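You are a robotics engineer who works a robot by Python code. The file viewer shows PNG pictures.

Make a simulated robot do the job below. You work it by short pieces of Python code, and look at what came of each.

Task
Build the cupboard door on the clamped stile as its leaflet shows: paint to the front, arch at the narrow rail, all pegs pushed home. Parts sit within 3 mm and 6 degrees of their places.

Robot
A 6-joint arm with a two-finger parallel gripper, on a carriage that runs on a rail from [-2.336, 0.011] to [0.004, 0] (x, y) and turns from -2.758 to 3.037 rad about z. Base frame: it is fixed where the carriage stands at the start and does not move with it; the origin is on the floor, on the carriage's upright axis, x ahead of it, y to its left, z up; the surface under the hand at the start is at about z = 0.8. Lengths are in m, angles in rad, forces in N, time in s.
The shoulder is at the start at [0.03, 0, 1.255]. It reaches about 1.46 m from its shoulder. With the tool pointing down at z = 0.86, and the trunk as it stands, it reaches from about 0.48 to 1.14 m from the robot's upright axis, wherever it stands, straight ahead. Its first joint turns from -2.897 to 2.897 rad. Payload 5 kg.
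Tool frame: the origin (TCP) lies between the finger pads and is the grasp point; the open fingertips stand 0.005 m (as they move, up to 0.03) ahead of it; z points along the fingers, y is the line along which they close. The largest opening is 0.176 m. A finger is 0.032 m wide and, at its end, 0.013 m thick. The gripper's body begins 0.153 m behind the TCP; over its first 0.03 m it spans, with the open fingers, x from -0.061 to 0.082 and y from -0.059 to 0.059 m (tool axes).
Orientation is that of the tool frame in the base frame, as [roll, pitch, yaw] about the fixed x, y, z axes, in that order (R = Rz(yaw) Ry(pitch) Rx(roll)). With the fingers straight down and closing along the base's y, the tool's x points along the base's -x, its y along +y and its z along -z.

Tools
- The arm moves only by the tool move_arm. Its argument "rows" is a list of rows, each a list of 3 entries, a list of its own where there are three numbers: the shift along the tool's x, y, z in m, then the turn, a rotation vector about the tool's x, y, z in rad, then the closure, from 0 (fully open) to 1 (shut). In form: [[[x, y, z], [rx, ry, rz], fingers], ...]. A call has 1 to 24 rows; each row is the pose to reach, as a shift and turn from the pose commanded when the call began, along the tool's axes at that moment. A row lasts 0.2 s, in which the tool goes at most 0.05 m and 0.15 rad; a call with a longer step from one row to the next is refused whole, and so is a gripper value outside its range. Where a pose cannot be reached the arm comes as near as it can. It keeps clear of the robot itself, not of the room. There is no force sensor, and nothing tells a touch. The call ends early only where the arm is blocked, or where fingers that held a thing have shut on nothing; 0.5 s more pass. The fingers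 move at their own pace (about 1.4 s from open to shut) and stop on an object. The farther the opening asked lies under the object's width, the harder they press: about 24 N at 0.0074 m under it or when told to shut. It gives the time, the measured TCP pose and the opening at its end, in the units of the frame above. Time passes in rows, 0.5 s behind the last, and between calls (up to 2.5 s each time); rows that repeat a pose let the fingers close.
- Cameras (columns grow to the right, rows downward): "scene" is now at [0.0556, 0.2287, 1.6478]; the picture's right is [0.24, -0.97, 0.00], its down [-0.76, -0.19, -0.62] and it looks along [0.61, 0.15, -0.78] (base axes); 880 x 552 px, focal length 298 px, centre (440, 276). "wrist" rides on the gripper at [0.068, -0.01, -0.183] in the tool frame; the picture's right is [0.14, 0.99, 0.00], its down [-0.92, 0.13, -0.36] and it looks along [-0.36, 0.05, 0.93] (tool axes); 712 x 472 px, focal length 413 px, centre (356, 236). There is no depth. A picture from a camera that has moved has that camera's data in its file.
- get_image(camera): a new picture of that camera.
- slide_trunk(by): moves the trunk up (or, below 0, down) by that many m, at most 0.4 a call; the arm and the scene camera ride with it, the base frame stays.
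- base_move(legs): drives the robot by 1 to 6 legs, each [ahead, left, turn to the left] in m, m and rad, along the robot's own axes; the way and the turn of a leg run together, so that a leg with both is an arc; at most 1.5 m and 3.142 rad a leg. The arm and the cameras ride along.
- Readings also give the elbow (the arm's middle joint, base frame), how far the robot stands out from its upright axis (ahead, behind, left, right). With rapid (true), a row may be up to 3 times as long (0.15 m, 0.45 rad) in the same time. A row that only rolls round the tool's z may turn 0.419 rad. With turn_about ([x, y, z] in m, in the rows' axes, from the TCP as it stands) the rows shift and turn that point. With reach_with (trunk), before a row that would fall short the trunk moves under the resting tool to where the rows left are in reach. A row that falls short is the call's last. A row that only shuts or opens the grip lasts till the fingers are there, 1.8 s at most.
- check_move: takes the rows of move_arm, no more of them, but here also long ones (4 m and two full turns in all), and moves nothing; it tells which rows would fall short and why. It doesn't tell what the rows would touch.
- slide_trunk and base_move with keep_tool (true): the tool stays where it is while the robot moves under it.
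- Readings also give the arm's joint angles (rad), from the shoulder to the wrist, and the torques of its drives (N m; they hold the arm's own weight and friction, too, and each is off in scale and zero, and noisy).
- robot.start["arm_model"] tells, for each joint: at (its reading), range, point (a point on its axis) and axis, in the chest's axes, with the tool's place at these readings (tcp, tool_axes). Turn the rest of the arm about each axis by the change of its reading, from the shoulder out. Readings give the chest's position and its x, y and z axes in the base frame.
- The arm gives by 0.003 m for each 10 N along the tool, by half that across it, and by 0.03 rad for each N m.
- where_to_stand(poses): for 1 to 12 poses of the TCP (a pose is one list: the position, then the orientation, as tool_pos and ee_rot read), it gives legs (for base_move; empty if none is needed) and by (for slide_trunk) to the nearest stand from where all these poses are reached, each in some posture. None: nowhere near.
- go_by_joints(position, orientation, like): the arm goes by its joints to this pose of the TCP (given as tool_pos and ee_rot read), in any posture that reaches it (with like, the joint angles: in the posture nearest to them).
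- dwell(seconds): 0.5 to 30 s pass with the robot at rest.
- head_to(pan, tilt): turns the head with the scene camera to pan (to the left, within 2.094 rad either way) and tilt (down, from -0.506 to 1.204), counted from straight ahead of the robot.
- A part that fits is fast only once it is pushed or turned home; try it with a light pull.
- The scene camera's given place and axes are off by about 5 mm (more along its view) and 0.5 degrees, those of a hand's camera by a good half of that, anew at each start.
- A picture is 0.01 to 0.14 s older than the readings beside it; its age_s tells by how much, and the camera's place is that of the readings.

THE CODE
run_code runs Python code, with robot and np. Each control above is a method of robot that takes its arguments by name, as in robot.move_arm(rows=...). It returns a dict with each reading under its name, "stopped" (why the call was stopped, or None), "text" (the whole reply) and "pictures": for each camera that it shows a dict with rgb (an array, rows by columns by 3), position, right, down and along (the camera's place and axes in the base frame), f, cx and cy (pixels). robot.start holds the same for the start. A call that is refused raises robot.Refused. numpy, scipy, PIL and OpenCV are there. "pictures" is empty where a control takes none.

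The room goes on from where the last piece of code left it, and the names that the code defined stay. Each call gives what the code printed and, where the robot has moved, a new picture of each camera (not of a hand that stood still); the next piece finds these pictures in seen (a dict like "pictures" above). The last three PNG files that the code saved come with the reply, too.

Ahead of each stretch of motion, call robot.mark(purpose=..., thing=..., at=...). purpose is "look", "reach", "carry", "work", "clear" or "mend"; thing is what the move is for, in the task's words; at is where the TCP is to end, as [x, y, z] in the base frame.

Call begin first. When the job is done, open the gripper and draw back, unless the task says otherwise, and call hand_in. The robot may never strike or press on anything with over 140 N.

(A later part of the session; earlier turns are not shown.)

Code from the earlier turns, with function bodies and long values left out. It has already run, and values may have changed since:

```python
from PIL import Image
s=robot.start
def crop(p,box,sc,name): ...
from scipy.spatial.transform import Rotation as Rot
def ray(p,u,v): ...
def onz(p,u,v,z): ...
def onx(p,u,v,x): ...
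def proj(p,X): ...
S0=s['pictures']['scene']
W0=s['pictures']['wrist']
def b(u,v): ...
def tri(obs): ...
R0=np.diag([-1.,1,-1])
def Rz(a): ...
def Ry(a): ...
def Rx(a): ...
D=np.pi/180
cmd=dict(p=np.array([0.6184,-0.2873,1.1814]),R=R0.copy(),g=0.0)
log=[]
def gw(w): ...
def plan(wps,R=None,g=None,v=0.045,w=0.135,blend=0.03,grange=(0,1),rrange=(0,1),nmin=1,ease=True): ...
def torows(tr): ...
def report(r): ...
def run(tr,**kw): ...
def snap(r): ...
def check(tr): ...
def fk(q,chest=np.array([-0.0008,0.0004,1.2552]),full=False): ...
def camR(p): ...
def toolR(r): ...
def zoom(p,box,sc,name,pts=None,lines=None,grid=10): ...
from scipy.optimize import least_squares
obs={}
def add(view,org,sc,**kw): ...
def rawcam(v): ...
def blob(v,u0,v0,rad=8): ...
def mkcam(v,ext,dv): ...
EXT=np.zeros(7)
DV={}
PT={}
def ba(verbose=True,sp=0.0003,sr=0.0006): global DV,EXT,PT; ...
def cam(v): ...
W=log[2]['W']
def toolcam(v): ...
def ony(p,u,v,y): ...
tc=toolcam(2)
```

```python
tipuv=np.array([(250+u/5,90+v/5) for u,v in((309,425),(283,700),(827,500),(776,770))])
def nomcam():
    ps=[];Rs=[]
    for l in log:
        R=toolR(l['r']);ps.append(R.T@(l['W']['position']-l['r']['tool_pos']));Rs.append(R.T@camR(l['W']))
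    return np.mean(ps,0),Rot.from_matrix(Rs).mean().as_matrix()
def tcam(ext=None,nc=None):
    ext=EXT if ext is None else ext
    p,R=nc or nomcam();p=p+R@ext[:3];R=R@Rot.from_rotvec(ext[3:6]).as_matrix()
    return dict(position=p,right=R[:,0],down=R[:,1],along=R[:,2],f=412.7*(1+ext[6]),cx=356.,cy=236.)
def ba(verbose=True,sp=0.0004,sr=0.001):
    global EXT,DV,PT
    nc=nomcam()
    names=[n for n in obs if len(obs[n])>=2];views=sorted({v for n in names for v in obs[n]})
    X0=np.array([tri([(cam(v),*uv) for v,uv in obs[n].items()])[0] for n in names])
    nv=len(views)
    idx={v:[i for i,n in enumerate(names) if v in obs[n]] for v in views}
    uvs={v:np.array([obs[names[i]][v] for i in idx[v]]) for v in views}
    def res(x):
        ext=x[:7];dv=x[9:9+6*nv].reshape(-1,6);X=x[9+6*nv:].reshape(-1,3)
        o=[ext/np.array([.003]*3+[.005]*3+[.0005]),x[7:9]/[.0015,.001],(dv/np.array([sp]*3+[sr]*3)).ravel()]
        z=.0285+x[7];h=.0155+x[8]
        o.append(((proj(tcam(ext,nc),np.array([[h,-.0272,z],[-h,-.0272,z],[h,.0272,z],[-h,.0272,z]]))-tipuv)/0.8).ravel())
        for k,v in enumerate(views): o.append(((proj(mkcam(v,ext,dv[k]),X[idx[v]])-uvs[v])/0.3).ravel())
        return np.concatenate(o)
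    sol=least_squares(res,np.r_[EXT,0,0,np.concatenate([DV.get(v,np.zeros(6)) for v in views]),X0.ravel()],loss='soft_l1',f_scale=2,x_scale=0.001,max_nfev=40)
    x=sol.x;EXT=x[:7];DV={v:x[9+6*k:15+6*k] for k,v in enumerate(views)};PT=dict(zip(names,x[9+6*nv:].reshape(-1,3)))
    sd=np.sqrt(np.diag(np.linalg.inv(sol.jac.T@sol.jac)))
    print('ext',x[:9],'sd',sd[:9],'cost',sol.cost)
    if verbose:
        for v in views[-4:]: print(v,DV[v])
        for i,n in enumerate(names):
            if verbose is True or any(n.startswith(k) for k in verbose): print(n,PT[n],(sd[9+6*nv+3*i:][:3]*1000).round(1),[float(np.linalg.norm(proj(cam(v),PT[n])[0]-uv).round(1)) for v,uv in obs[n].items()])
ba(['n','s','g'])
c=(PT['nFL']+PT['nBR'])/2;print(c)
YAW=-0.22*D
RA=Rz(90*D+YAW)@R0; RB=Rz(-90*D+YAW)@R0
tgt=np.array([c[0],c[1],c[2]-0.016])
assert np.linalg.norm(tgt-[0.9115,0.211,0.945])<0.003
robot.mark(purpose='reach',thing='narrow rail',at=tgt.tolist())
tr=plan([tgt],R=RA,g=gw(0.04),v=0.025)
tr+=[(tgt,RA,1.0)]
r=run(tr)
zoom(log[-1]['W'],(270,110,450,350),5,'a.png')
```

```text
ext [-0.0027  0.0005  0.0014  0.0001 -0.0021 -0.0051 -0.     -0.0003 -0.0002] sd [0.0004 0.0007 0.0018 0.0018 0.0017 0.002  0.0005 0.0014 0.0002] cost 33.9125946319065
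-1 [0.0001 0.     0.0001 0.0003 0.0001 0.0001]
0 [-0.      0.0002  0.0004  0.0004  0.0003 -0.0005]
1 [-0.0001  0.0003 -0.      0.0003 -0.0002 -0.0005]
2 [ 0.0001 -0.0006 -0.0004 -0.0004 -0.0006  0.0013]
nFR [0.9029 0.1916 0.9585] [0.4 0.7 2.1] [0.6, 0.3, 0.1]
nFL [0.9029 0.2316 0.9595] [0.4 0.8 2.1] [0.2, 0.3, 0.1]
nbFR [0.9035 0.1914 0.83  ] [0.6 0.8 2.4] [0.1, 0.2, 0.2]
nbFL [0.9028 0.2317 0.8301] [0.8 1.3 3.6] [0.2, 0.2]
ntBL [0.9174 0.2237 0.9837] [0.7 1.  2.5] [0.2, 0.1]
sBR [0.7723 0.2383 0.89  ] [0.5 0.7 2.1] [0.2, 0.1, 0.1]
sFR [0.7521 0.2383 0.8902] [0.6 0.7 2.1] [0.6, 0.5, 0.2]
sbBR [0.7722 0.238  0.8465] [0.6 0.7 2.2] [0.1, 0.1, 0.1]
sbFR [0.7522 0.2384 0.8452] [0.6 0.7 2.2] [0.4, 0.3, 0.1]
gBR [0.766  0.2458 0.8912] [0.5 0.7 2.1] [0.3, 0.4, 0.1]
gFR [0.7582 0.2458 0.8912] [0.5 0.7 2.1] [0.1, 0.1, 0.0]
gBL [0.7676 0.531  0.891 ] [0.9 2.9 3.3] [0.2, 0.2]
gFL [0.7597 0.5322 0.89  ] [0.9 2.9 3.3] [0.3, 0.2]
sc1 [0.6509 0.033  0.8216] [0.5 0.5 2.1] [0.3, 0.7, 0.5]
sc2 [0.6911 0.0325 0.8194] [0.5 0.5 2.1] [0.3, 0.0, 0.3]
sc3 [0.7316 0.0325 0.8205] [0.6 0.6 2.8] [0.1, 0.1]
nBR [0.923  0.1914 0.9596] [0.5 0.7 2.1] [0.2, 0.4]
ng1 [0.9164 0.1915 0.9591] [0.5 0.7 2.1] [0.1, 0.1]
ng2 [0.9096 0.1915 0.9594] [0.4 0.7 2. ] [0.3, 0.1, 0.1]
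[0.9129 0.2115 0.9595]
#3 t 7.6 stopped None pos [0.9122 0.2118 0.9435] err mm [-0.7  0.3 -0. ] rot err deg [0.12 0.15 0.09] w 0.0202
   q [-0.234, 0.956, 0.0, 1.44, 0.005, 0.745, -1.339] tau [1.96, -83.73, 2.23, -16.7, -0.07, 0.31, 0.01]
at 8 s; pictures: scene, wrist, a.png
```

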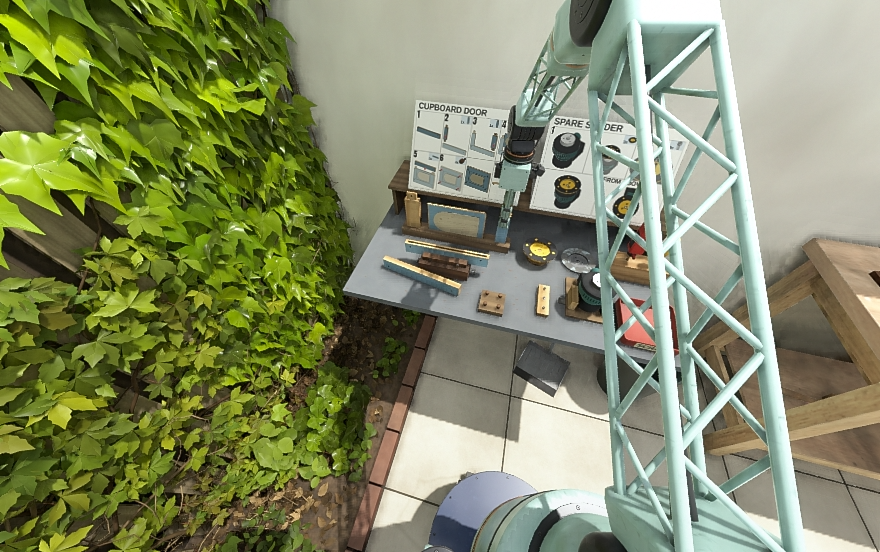

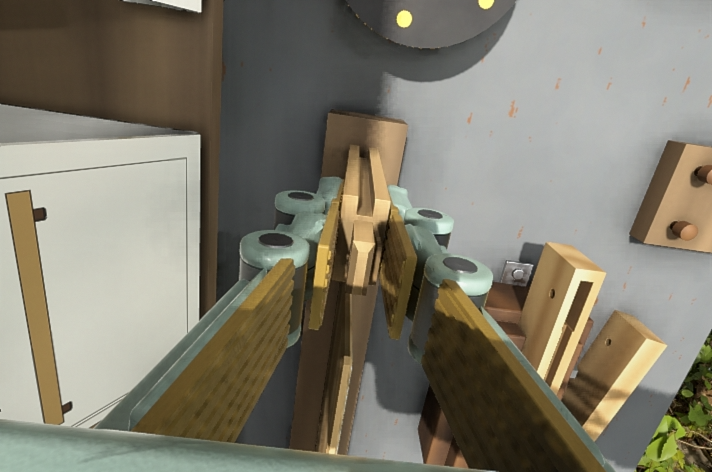

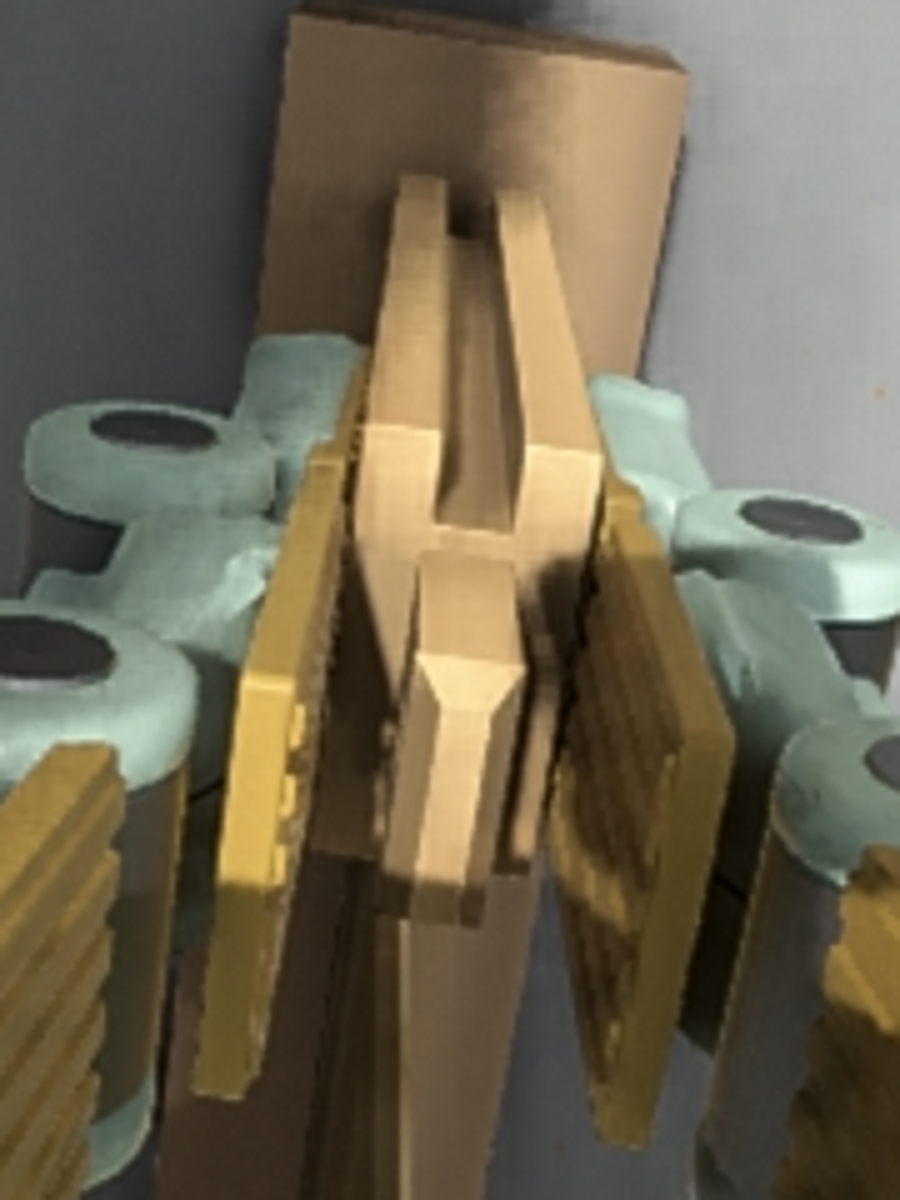

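```python
add(3,(270,110),5,rkBR=(290,14),rkFR=(689,73))
obs['dot1'][3]=blob(3,404,19,11)
robot.mark(purpose='carry',thing='narrow rail',at=[0.7633,0.5183,1.0045])
p=cmd['p']
tr=plan([[p[0],p[1],1.02],[0.80,0.33,1.075],[0.7633,0.5183,1.07],[0.7633,0.5183,1.043]],v=0.035,blend=0.035)
check(tr)
r=run(tr)
zoom(log[-1]['W'],(270,90,450,330),5,'a.png')
zoom(log[3]['W'],(520,230,680,370),7,'b.png')
```

```text
14 rows; every row is in reach
time: 9.7
tool_pos: [0.8006, 0.3425, 1.0723]
ee_rot: [-3.139, -0.003, -1.572]
grip_width: 0.0002
joint angles: [-0.421, 0.747, 0.0, 1.597, -0.005, 0.799, -1.147]
joint torques: [-1.09, -75.11, 2.06, -17.34, -0.61, 0.26, 0.44]
elbow: [0.4608, 0.1934, 1.703]
joints allow a turn about the tool's z of: [4.014, -1.745]
trunk travel left (down, up): [-0.222, 0.128]
robot x, y, heading: [0.0014, -0.0017, 0.002]
stands out: [0.869, 2.567, 0.408, 0.247]
chest position: [-0.0007, 0.0003, 1.2552]
chest axes: [[1.0, -0.0003, -0.0001], [0.0003, 1.0, 0.0001], [0.0001, -0.0001, 1.0]]
head pan, tilt: [0.243, 0.897]
stopped in row 8: the held thing left the tool; the commanded pose is now the measured one
#4 t 9.7 stopped stopped in row 8: the held thing left the tool; the commanded pose is now the measured one pos [0.8006 0.3425 1.0723] err mm [  37.3 -175.8   29.3] rot err deg [-0.17 -0.15  0.15] w 0.0002
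   q [-0.421, 0.747, 0.0, 1.597, -0.005, 0.799, -1.147] tau [-1.09, -75.11, 2.06, -17.34, -0.61, 0.26, 0.44]
at 10 s; pictures: scene, wrist, a.png, b.png
```

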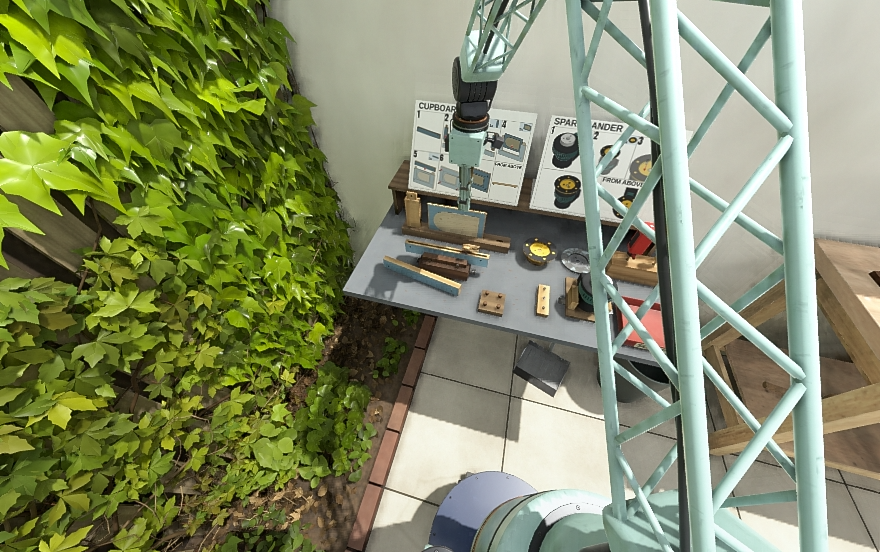

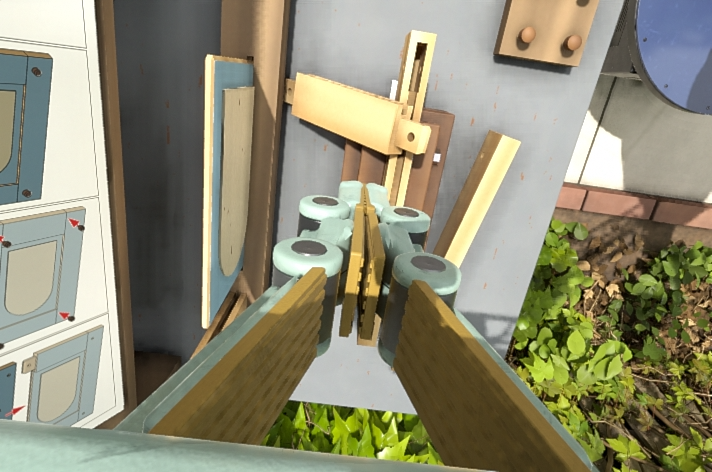

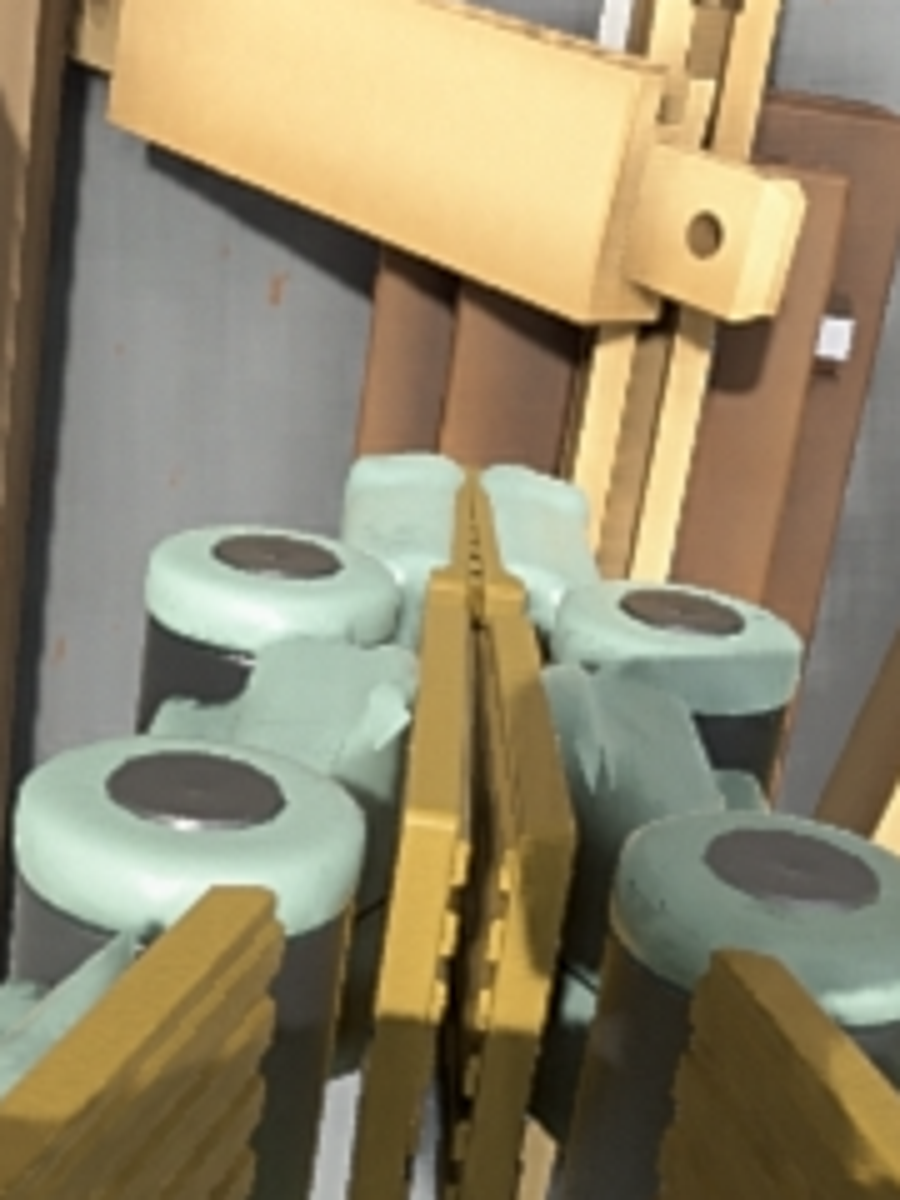

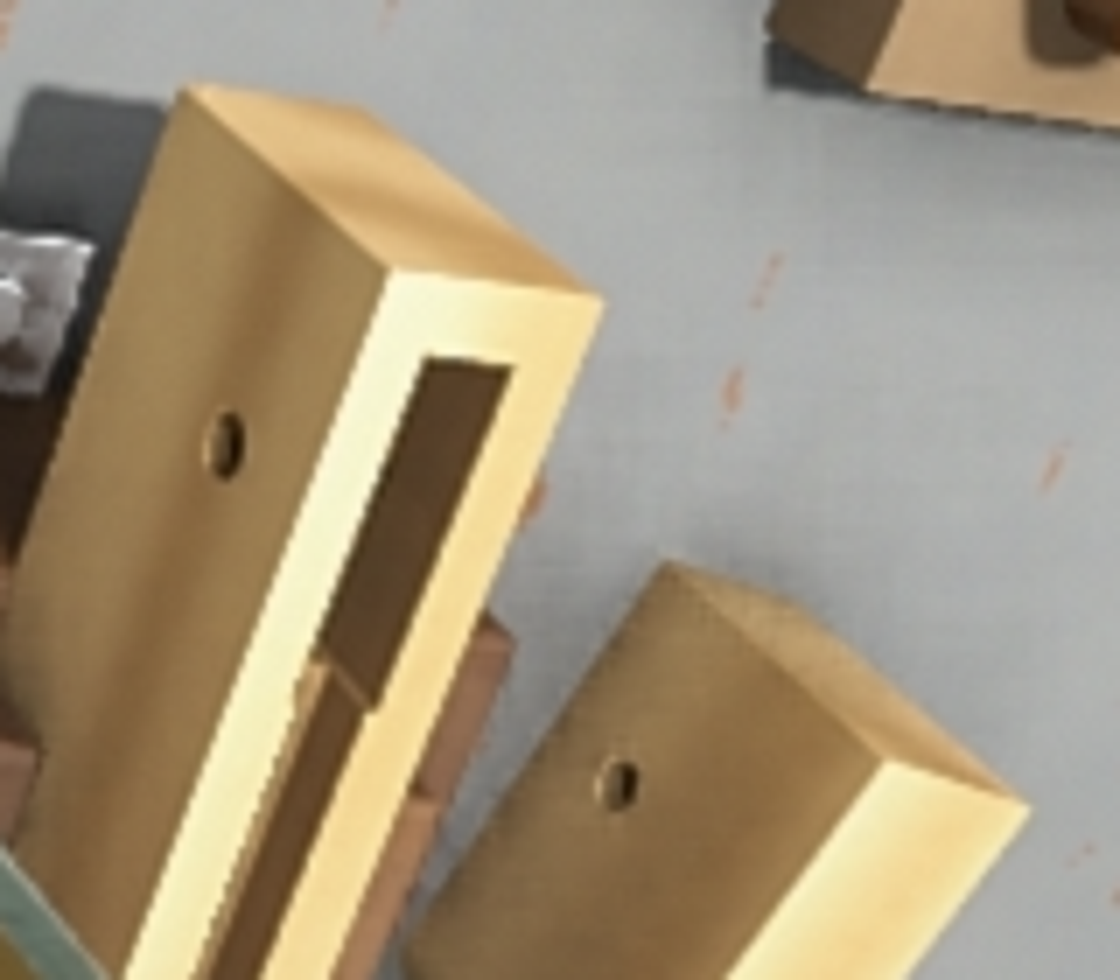

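```python
def resync(r):
    cmd.update(p=np.array(r['tool_pos']),R=toolR(r))
resync(r)
def run(tr,**kw):
    for i in range(0,len(tr),24):
        c=tr[i:i+24]
        r=robot.move_arm(rows=torows(c),**kw)
        cmd.update(p=np.array(c[-1][0]).copy(),R=c[-1][1].copy(),g=c[-1][2])
        if r['stopped']:
            print('STOPPED',r['stopped'],'aim was',cmd['p'])
            if 'measured one' in r['stopped']: resync(r)
            break
    snap(r); return r
add(3,(520,230),7,sBR=(390,267),sFR=(607,299),sbBR=(188,86),sbFR=(358,106),gBR=(427,354),gFR=(516,367),lBR=(888,758),lFR=(1033,806),lbBR=(667,561),hbR=(225,445))
W=log[4]['W']
zoom(W,(275,20,455,180),7,'a.png')
a=zoom(S0,(360,180,540,320),4,None);b2=zoom(log[4]['S'],(360,180,540,320),4,None)
im=Image.new('RGB',(1440,560));im.paste(a,(0,0));im.paste(b2,(720,0));im.save('b.png')
crop(W,(0,0,712,472),2,'c.png')
print(np.abs(seen['wrist']['rgb'].astype(int)-W['rgb']).max())
```

```text
31
at 10 s; pictures: a.png, b.png, c.png
```

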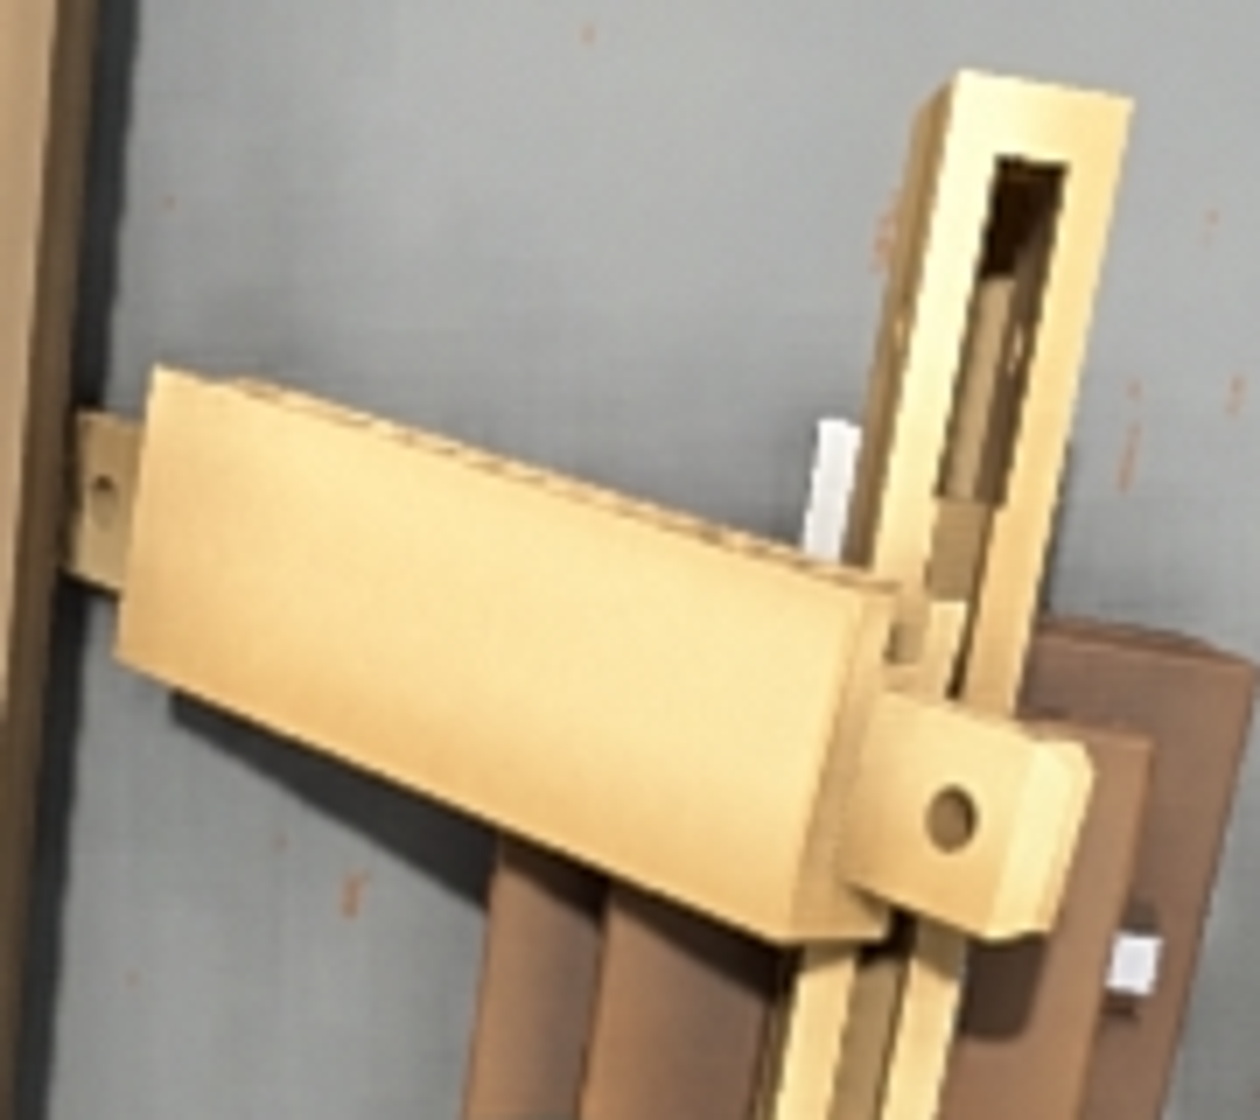

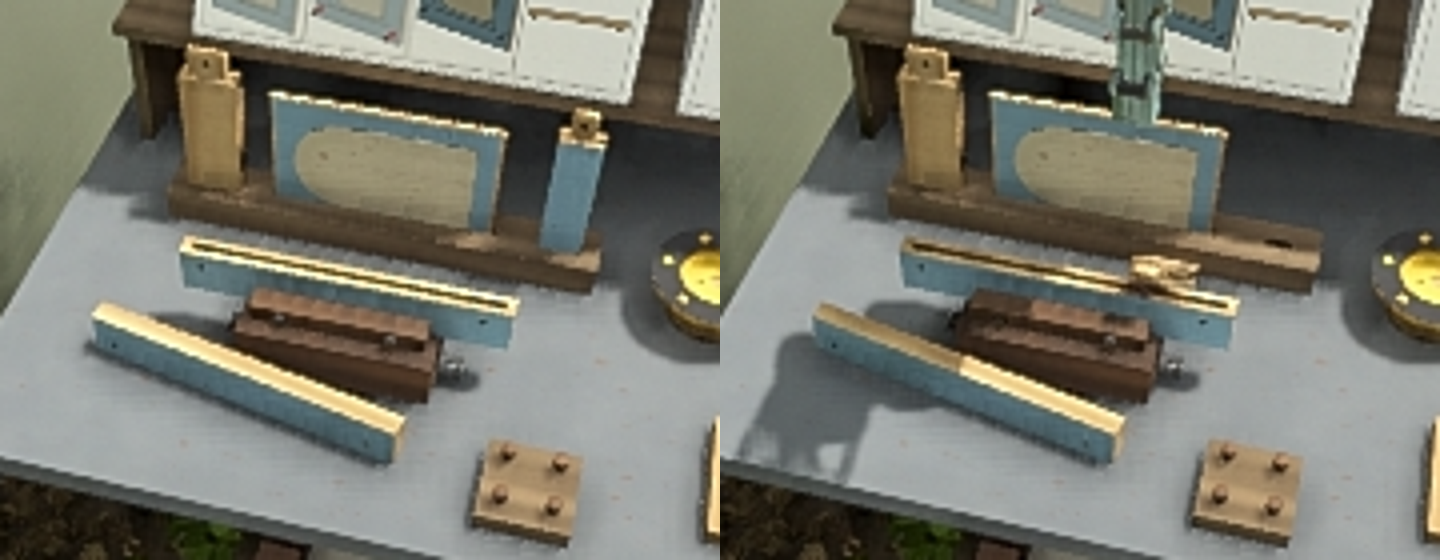

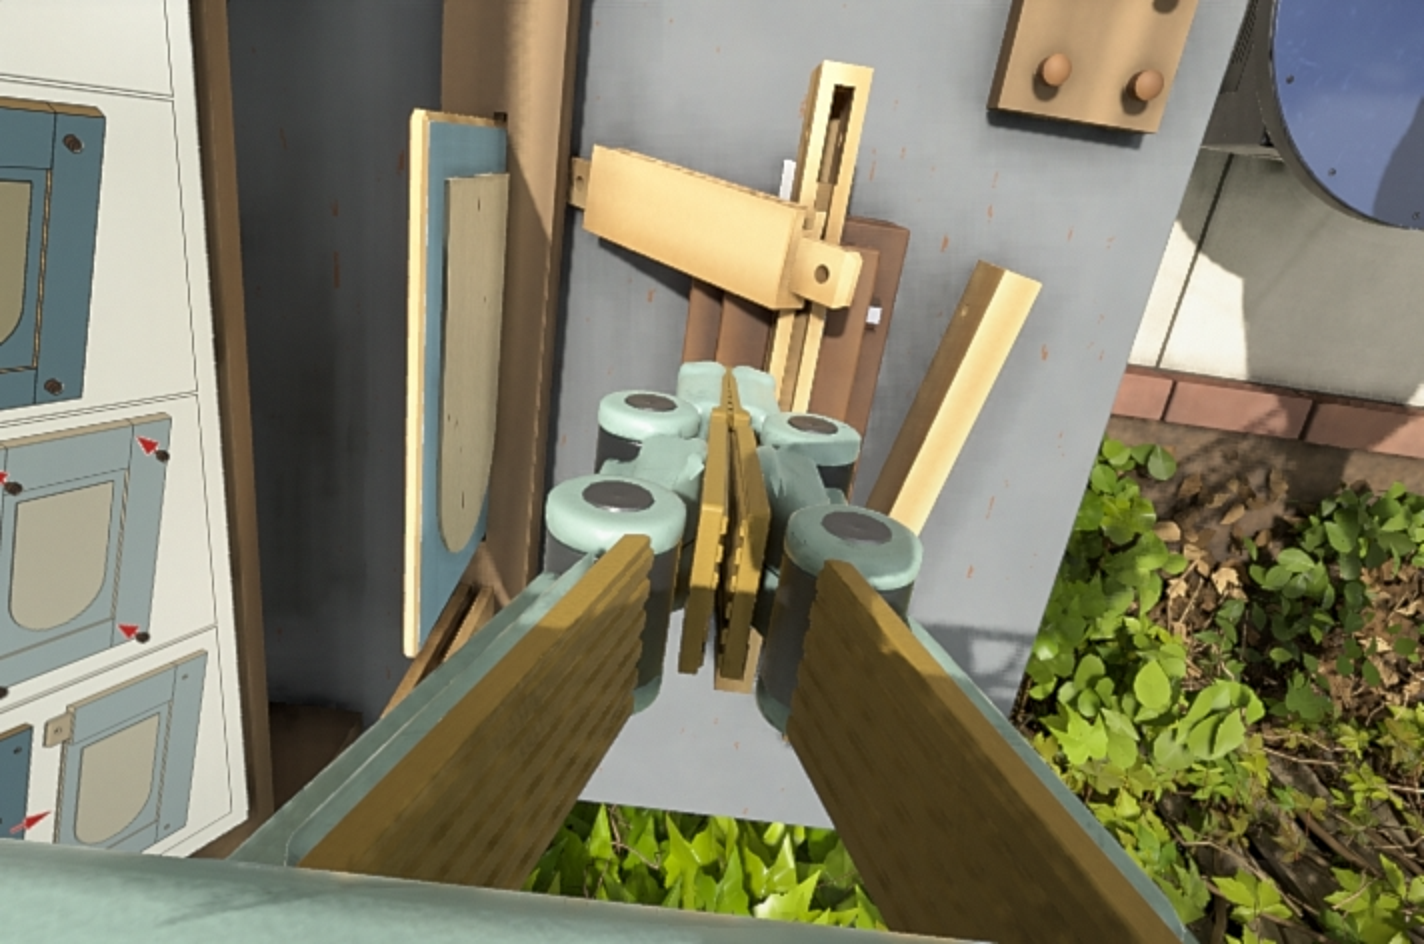

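```python
add(4,(275,20),7,sBR=(960,70),sFR=(1135,98),gBR=(999,153),gFR=(1070,164))
add(4,(0,0),2,pBL=(1056,71),pFL=(1148,86),lBR=(1006,268),lFR=(1042,284),bkBL=(999,108),bkFL=(1157,133))
ba(['nF','nb','sB','sF','g','l','h'])
def fitpose(vs,R_init,t_init):
    def res(x):
        R=Rot.from_rotvec(x[:3]).as_matrix()@R_init
        return np.concatenate([(proj(c,np.array(M)@R.T+x[3:])-np.array(uv)).ravel() for c,M,uv in vs])
    sol=least_squares(res,np.r_[0,0,0,t_init],x_scale=[.01]*3+[.001]*3)
    print('res',sol.fun.round(1),'sd',0.3*np.sqrt(np.diag(np.linalg.inv(sol.jac.T@sol.jac))))
    return Rot.from_rotvec(sol.x[:3]).as_matrix()@R_init,sol.x[3:]
def Z(org,sc,*l): return np.array(org)+np.array(l)/sc
M=[(.01,-.02,0),(.01,.02,0),(.01,-.02,-.13),(.01,.02,-.13),(-.01,.02,0),(-.01,-.02,0)]
v4=(cam(4),M,Z((275,20),7,(855,592),(785,944),(156,366),(118,656),(886,938),(967,602)))
Rr,tr_=fitpose([v4],Ry(-55*D),[0.77,0.31,0.9]);print(Rr,tr_)
print('tip',tr_+Rr@[-.002,0,-.156],'front lower shoulder',tr_+Rr@[-.01,0,-.13],'front upper shoulder',tr_+Rr@[-.01,-.02,0],tr_+Rr@[-.01,.02,0])
def onplane(c,uv,p0,n):
    o,d=ray(c,*uv);return o+d*((p0-o)@n)/(d@n)
for uv in Z((275,20),7,(951,818),(103,492),(1030,738),(990,940)): print(Rr.T@(onplane(cam(4),uv,tr_+Rr@[.0035,0,0],Rr[:,0])-tr_))
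```

```text
ext [-0.0022  0.0007  0.0017  0.0004 -0.0032 -0.0056  0.     -0.0003 -0.0002] sd [0.0004 0.0006 0.0018 0.0015 0.0015 0.0015 0.0005 0.0014 0.0002] cost 54.06717537230312
1 [ 0.      0.0002 -0.0003 -0.     -0.0005 -0.001 ]
2 [ 0.0001 -0.0008 -0.0008 -0.0007 -0.0014  0.0004]
3 [-0.0003  0.      0.0007  0.0004  0.0007  0.0008]
4 [ 0.0001  0.0005  0.      0.0001 -0.0001  0.0005]
nFR [0.9028 0.1914 0.9585] [0.4 0.6 2. ] [0.7, 0.3, 0.1]
nFL [0.9028 0.2313 0.9595] [0.4 0.7 2. ] [0.2, 0.3, 0.1]
nbFR [0.9036 0.1913 0.8298] [0.5 0.7 2.3] [0.1, 0.2, 0.2]
nbFL [0.903  0.2315 0.8296] [0.8 1.2 3.6] [0.2, 0.2]
sBR [0.7726 0.238  0.8899] [0.4 0.5 1.9] [0.2, 0.2, 0.3, 0.1, 0.1]
sFR [0.7525 0.238  0.8903] [0.4 0.5 1.9] [0.8, 0.4, 0.1, 0.1, 0.2]
gBR [0.7664 0.2458 0.8903] [0.4 0.5 1.9] [0.0, 0.7, 0.3, 0.3, 0.3]
gFR [0.7584 0.2457 0.8906] [0.4 0.5 1.9] [0.2, 0.1, 0.1, 0.0, 0.1]
gBL [0.7678 0.531  0.8902] [0.7 2.9 3.2] [0.2, 0.2]
gFL [0.7599 0.5322 0.8892] [0.8 2.9 3.2] [0.3, 0.2]
lBR [0.6621 0.3101 0.8407] [0.7 0.6 2.1] [0.3, 0.2, 0.3]
lFR [0.6418 0.3149 0.8396] [0.7 0.6 2.1] [0.1, 0.1, 0.2]
lbBR [0.6602 0.3119 0.7942] [2.1 1.4 3.5] [0.1, 0.1]
hbR [0.7729 0.2643 0.8758] [1.1 1.  2.7] [0.1, 0.0]
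res [ 0.5  0.4 -0.8 -0.1 -0.2 -0.2  0.2  0.4  0.1 -0.3  0.1 -0.2] sd [0.006  0.0048 0.0041 0.0002 0.0002 0.0016]
[[ 0.7055  0.047  -0.7072]
 [ 0.0227  0.9958  0.0888]
 [ 0.7084 -0.0787  0.7014]] [0.7706 0.3137 0.9093]
tip [0.8795 0.2998 0.7984] front lower shoulder [0.8555 0.3019 0.811 ] front upper shoulder [0.7626 0.2935 0.9038] [0.7645 0.3334 0.9006]
[0.0035 0.0009 0.0149]
[ 0.0035  0.0002 -0.1469]
[ 0.0035 -0.0103  0.0227]
[0.0035 0.012  0.0243]
at 10 s; pictures: none, as the robot has not moved
```

```python
tc=tcam()
# knuckle disc centres at several openings
K={0.1097:((376,367),(1076,463)),0.0544:((517,379),(940,437)),0.0002:((651,402),(812,425))}
def res(x):
    o=[]
    for k,(w,(a,b_)) in enumerate(K.items()):
        o+=list((proj(tc,np.array([[x[0],-w/2-x[1],x[2+k]],[x[0],w/2+x[1],x[2+k]]]))-np.array([a,b_])/2).ravel())
    return o
sol=least_squares(res,[.017,.018,-.02,-.02,-.02]);print(sol.x,sol.fun.round(1))
tr_=np.array([0.7705,0.314,0.9073])
Rg=Rr@Ry(10*D)@R0
pg=tr_+Rr@[0.0055,0,-0.040]
print(Rg,pg)
pre=pg-Rg[:,2]*0.085
robot.mark(purpose='mend',thing='narrow rail',at=pg.tolist())
tr=plan([pre-Rg[:,2]*0.04,pre],R=Rg,g=gw(0.075),grange=(0,.6),rrange=(0,.95))
check(tr)
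r=run(tr)
zoom(log[-1]['W'],(270,110,450,300),6,'a.png')
```

```text
[ 0.017   0.0169 -0.0213 -0.0169 -0.0194] [ 0.  -0.4  0.1  0.2  1.7  0.4  0.1  0.7 -0.1 -0.2  1.3 -0.3]
[[-0.8175  0.047   0.574 ]
 [-0.007   0.9958 -0.0914]
 [-0.5758 -0.0787 -0.8138]] [0.8027 0.3106 0.8831]
15 rows; every row is in reach
#5 t 14.3 stopped None pos [0.7531 0.3183 0.9522] err mm [-0.8 -0.  -0.1] rot err deg [ 0.04  0.15 -0.14] w 0.0754
   q [-0.579, 0.799, 0.0, 2.138, -2.152, 0.485, 2.712] tau [2.17, -67.23, 2.94, -8.76, -0.55, 2.27, 0.14]
at 14 s; pictures: scene, wrist, a.png
```

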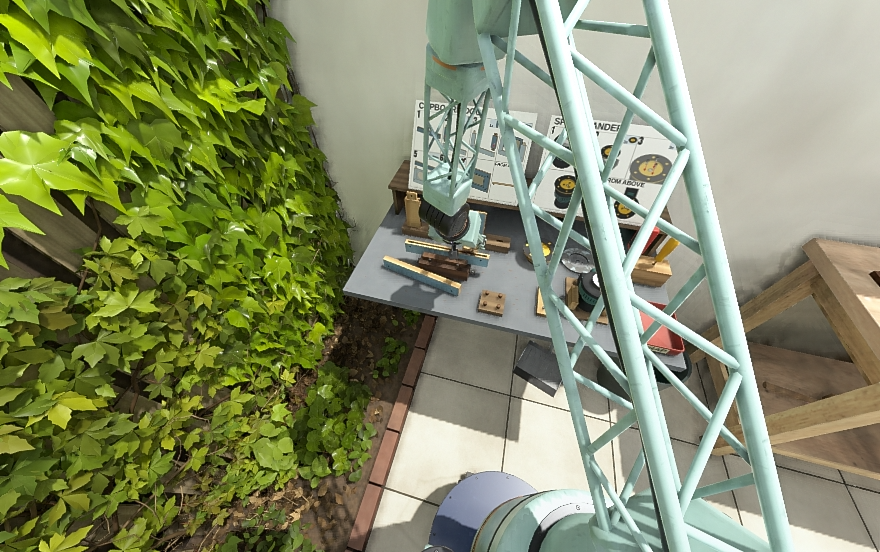

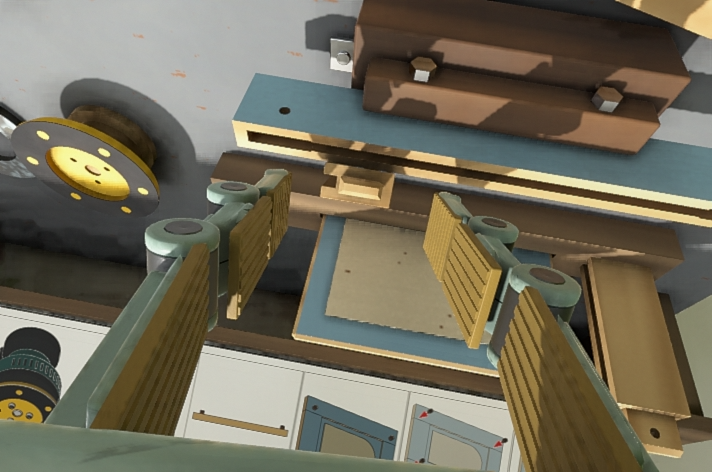

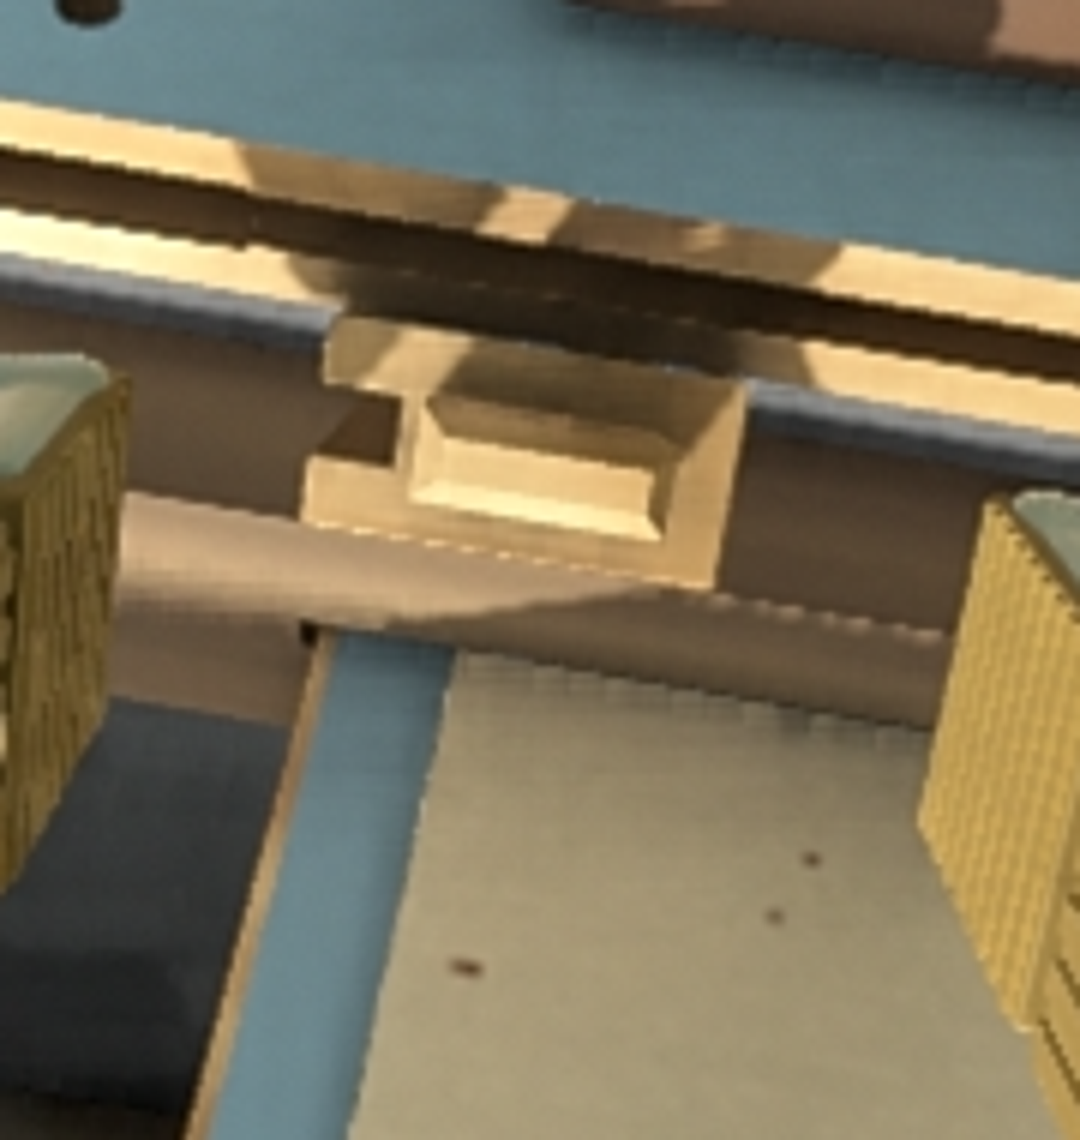

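```python
W=log[5]['W']
zoom(cam(5),(220,60,320,160),10,'a.png',pts=[PT[k] for k in('sBR','sFR','sbFR','gBR','gFR')])
zoom(W,(570,220,712,472),5,'b.png')
for k in range(6):
    uv=proj(cam(5),PT['dot%d'%k])[0];print(k,uv,blob(5,*uv,8))
a=zoom(log[4]['W'],(195,45,265,100),8,None);b2=zoom(log[4]['W'],(190,280,260,345),8,None);c2=zoom(W,(280,300,350,355),8,None);d2=zoom(W,(10,110,170,220),4,None,pts=[PT['dot%d'%k] for k in range(6)])
im=Image.new('RGB',(1200,1000));im.paste(a,(0,0));im.paste(b2,(600,0));im.paste(c2,(0,550));im.paste(d2,(560,550));im.save('c.png')
```

```text
0 [128.043  210.4415] (np.float64(126.15808632345293), np.float64(209.79927197087883))
1 [145.5053 191.4988] (np.float64(143.04136874361595), np.float64(191.17722165474976))
2 [106.8352 152.3639] (np.float64(104.31507430997877), np.float64(152.632059447983))
3 [ 44.8854 135.8558] (np.float64(43.15874072665018), np.float64(135.30388054023206))
4 [ 34.5687 161.4682] (np.float64(32.78851928851929), np.float64(160.84234234234233))
5 [ 77.57   196.9533] (np.float64(75.93076149786378), np.float64(196.10492586076904))
at 14 s; pictures: a.png, b.png, c.png
```

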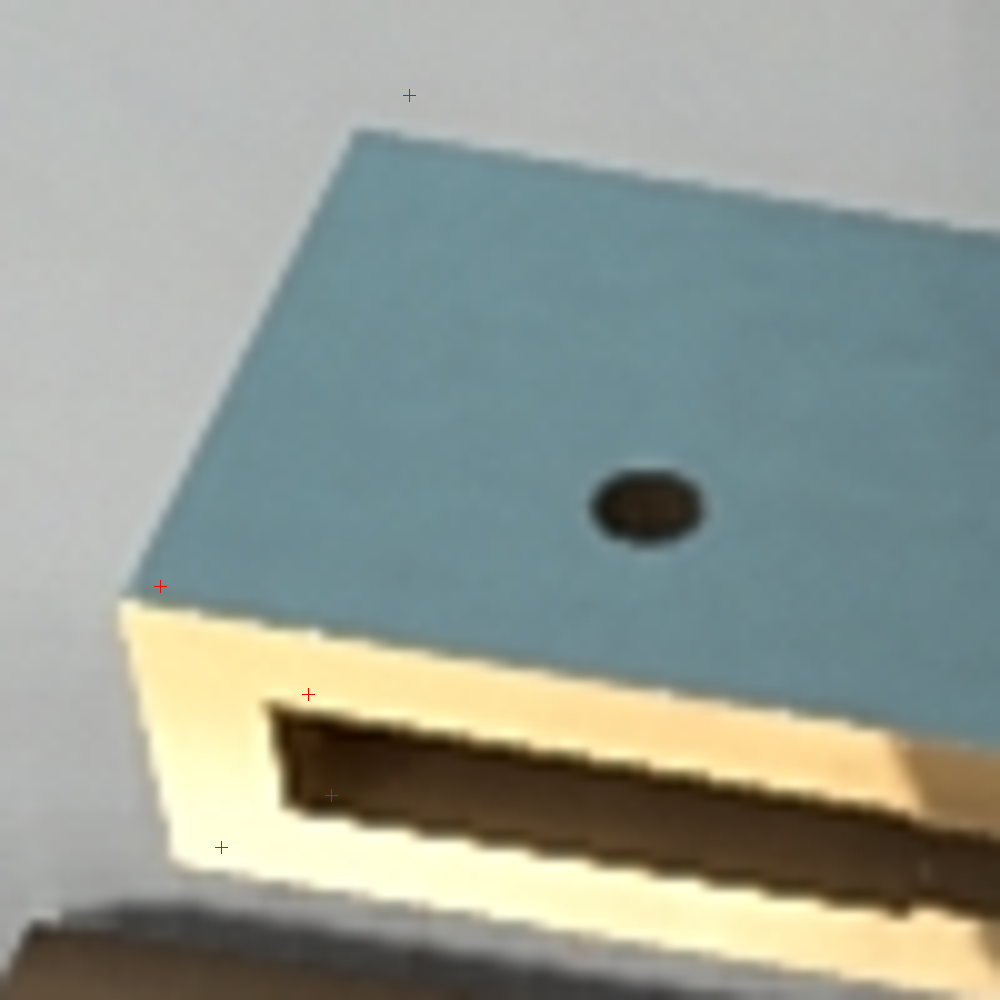

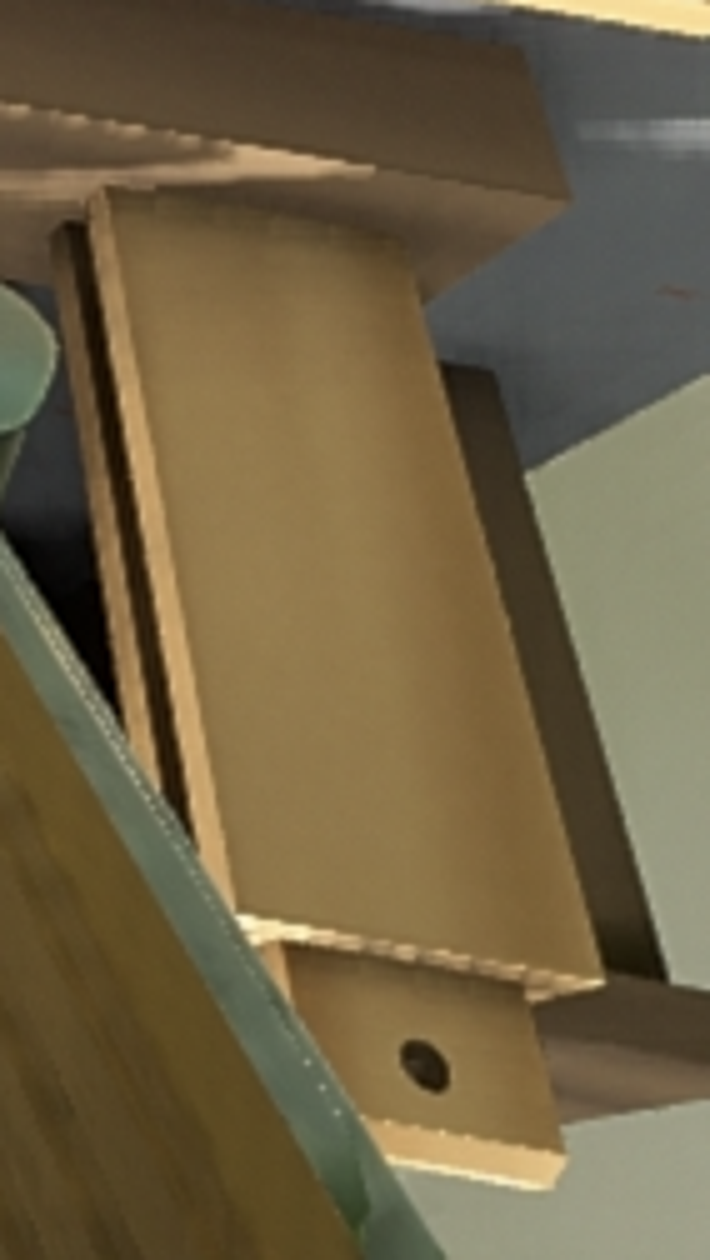

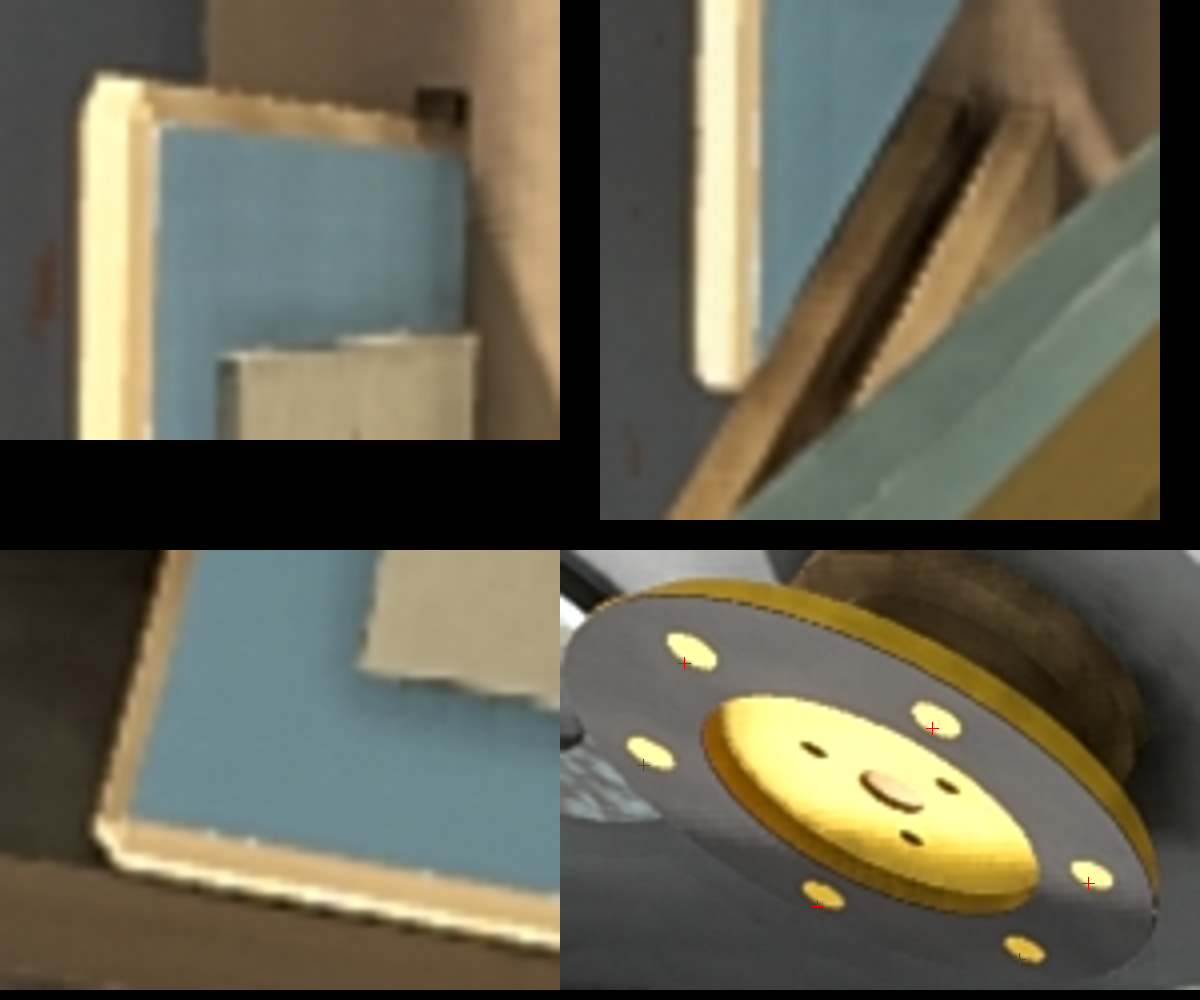

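```python
add(5,(220,60),10,sbFR=(357,126),sFR=(117,599),sBR=(174,861),gFR=(266,701),gBR=(287,808),hR=(648,508))
add(5,(10-140,110-137.5),4,dot0=(1024,949),dot1=(1092,875),dot2=(937,720),dot3=(692,651),dot4=(651,753),dot5=(823,895))
add(5,(280,300-550/8),8,panR=(130,815),arcR=(358,668));add(4,(195,45),8,panR=(161,125),arcR=(241,360))
add(5,(570,220),5,wbFR=(107,187),wFR=(237,913),wFL=(607,983),wbFL=(408,238),wh=(426,1067));add(4,(190-75,280),8,wbFR=(1052,107))
ba(['nF','nb','sB','sF','sb','g','l','h','dot','pan','arc','w'])
v4=(cam(4),)+v4[1:]
v5=(cam(5),[(.01,-.02,0),(.01,.02,0),(-.01,.02,0),(-.01,-.02,0)],Z((270,110),6,(300,523),(714,590),(748,381),(331,312)))
Rr,tr_=fitpose([v4,v5],Rr,tr_);print(Rr,tr_)
```

```text
ext [-0.002   0.0009  0.0003 -0.     -0.0033 -0.0061  0.0001 -0.0002 -0.0001] sd [0.0004 0.0006 0.0009 0.0013 0.0011 0.0011 0.0005 0.0013 0.0002] cost 68.64629427638059
2 [-0.0001 -0.0009 -0.0008 -0.0006 -0.0014  0.0005]
3 [-0.0004 -0.      0.0009  0.0004  0.0008  0.0008]
4 [ 0.0001  0.     -0.0001 -0.0001 -0.0001 -0.0001]
5 [-0.      0.0018  0.0003 -0.0005 -0.0004  0.0015]
nFR [0.9026 0.1911 0.9604] [0.3 0.5 1.2] [0.7, 0.3, 0.1]
nFL [0.9025 0.2309 0.9614] [0.3 0.5 1.2] [0.2, 0.3, 0.1]
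nbFR [0.9034 0.191  0.8319] [0.4 0.5 1.6] [0.1, 0.2, 0.2]
nbFL [0.9028 0.2312 0.8317] [0.7 1.1 3.1] [0.2, 0.2]
sBR [0.7726 0.2374 0.8923] [0.3 0.4 0.8] [0.2, 0.2, 0.3, 0.1, 0.1, 0.1]
sFR [0.7525 0.2376 0.8924] [0.3 0.4 0.8] [0.8, 0.5, 0.1, 0.1, 0.2, 0.1]
sbBR [0.7725 0.2372 0.8491] [0.4 0.5 1.1] [0.1, 0.2, 0.5, 0.3]
sbFR [0.7529 0.2376 0.8473] [0.3 0.4 0.9] [0.5, 0.5, 0.0, 0.3, 0.1]
gBR [0.7664 0.2453 0.8925] [0.3 0.4 0.8] [0.1, 0.7, 0.3, 0.4, 0.3, 0.1]
gFR [0.7583 0.2453 0.8925] [0.3 0.4 0.8] [0.2, 0.2, 0.1, 0.1, 0.2, 0.1]
gBL [0.7677 0.5297 0.8926] [0.7 2.8 2.7] [0.2, 0.2]
gFL [0.7598 0.531  0.8915] [0.7 2.8 2.7] [0.3, 0.2]
dot3 [0.8461 0.0451 0.8476] [0.4 0.5 1. ] [0.1, 0.2, 0.2, 0.1]
dot4 [0.8837 0.0133 0.8475] [0.4 0.5 1. ] [0.1, 0.1, 0.1]
dot5 [0.9297 0.03   0.8476] [0.5 0.6 1. ] [0.1, 0.1, 0.1]
dot0 [0.9384 0.0783 0.8475] [0.4 0.5 1. ] [0.1, 0.1, 0.0, 0.1]
dot1 [0.9008 0.11   0.8476] [0.4 0.5 1. ] [0.2, 0.1, 0.1, 0.2, 0.0]
dot2 [0.8548 0.0935 0.8474] [0.4 0.5 0.9] [0.2, 0.1, 0.1, 0.1]
lBR [0.6624 0.3094 0.843 ] [0.6 0.5 1.2] [0.3, 0.2, 0.3]
lFR [0.6421 0.3142 0.8419] [0.7 0.5 1.2] [0.1, 0.2, 0.2]
lbBR [0.6607 0.3111 0.7968] [2.1 1.3 3. ] [0.1, 0.1]
hbR [0.773  0.2637 0.8781] [1.1 0.9 2.1] [0.0, 0.0]
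panR [0.9074 0.281  0.9517] [0.5 0.4 0.9] [0.1, 0.1]
arcR [0.9056 0.3001 0.933 ] [0.5 0.5 0.9] [0.3, 0.3]
wbFR [0.9049 0.5295 0.831 ] [0.8 0.9 1.2] [0.0, 0.0]
res [ 0.8  0.1 -0.8 -0.5  0.  -0.  -0.   0.4 -0.1 -0.5  0.2 -0.1 -0.   0.3  0.2 -0.1  0.6 -0.1 -0.2  0.1] sd [0.0028 0.0023 0.0024 0.0001 0.0001 0.0001]
[[ 0.7017  0.0564 -0.7103]
 [ 0.0075  0.9962  0.0865]
 [ 0.7125 -0.066   0.6986]] [0.7703 0.3131 0.9089]
at 14 s; pictures: none, as the robot has not moved
```

```python
Rg=Rr@Ry(10*D)@R0
pg=tr_+Rr@[0.007,0,-0.040]-DV[5][:3]
robot.mark(purpose='mend',thing='narrow rail',at=pg.tolist())
tr=plan([pg],R=Rg,g=gw(0.055),v=0.022)
tr+=[(pg,Rg,1.0)]
r=run(tr)
zoom(log[-1]['W'],(270,110,470,350),5,'a.png')
```

```text
#6 t 16.3 stopped None pos [0.8024 0.3076 0.8904] err mm [-1.2 -0.2  4.8] rot err deg [ 0.31  0.06 -0.08] w 0.0401
   q [-0.524, 0.915, 0.0, 2.046, -2.272, 0.49, 2.8] tau [2.7, -61.58, 3.25, -5.99, 0.19, 1.03, -0.19]
at 16 s; pictures: scene, wrist, a.png
```

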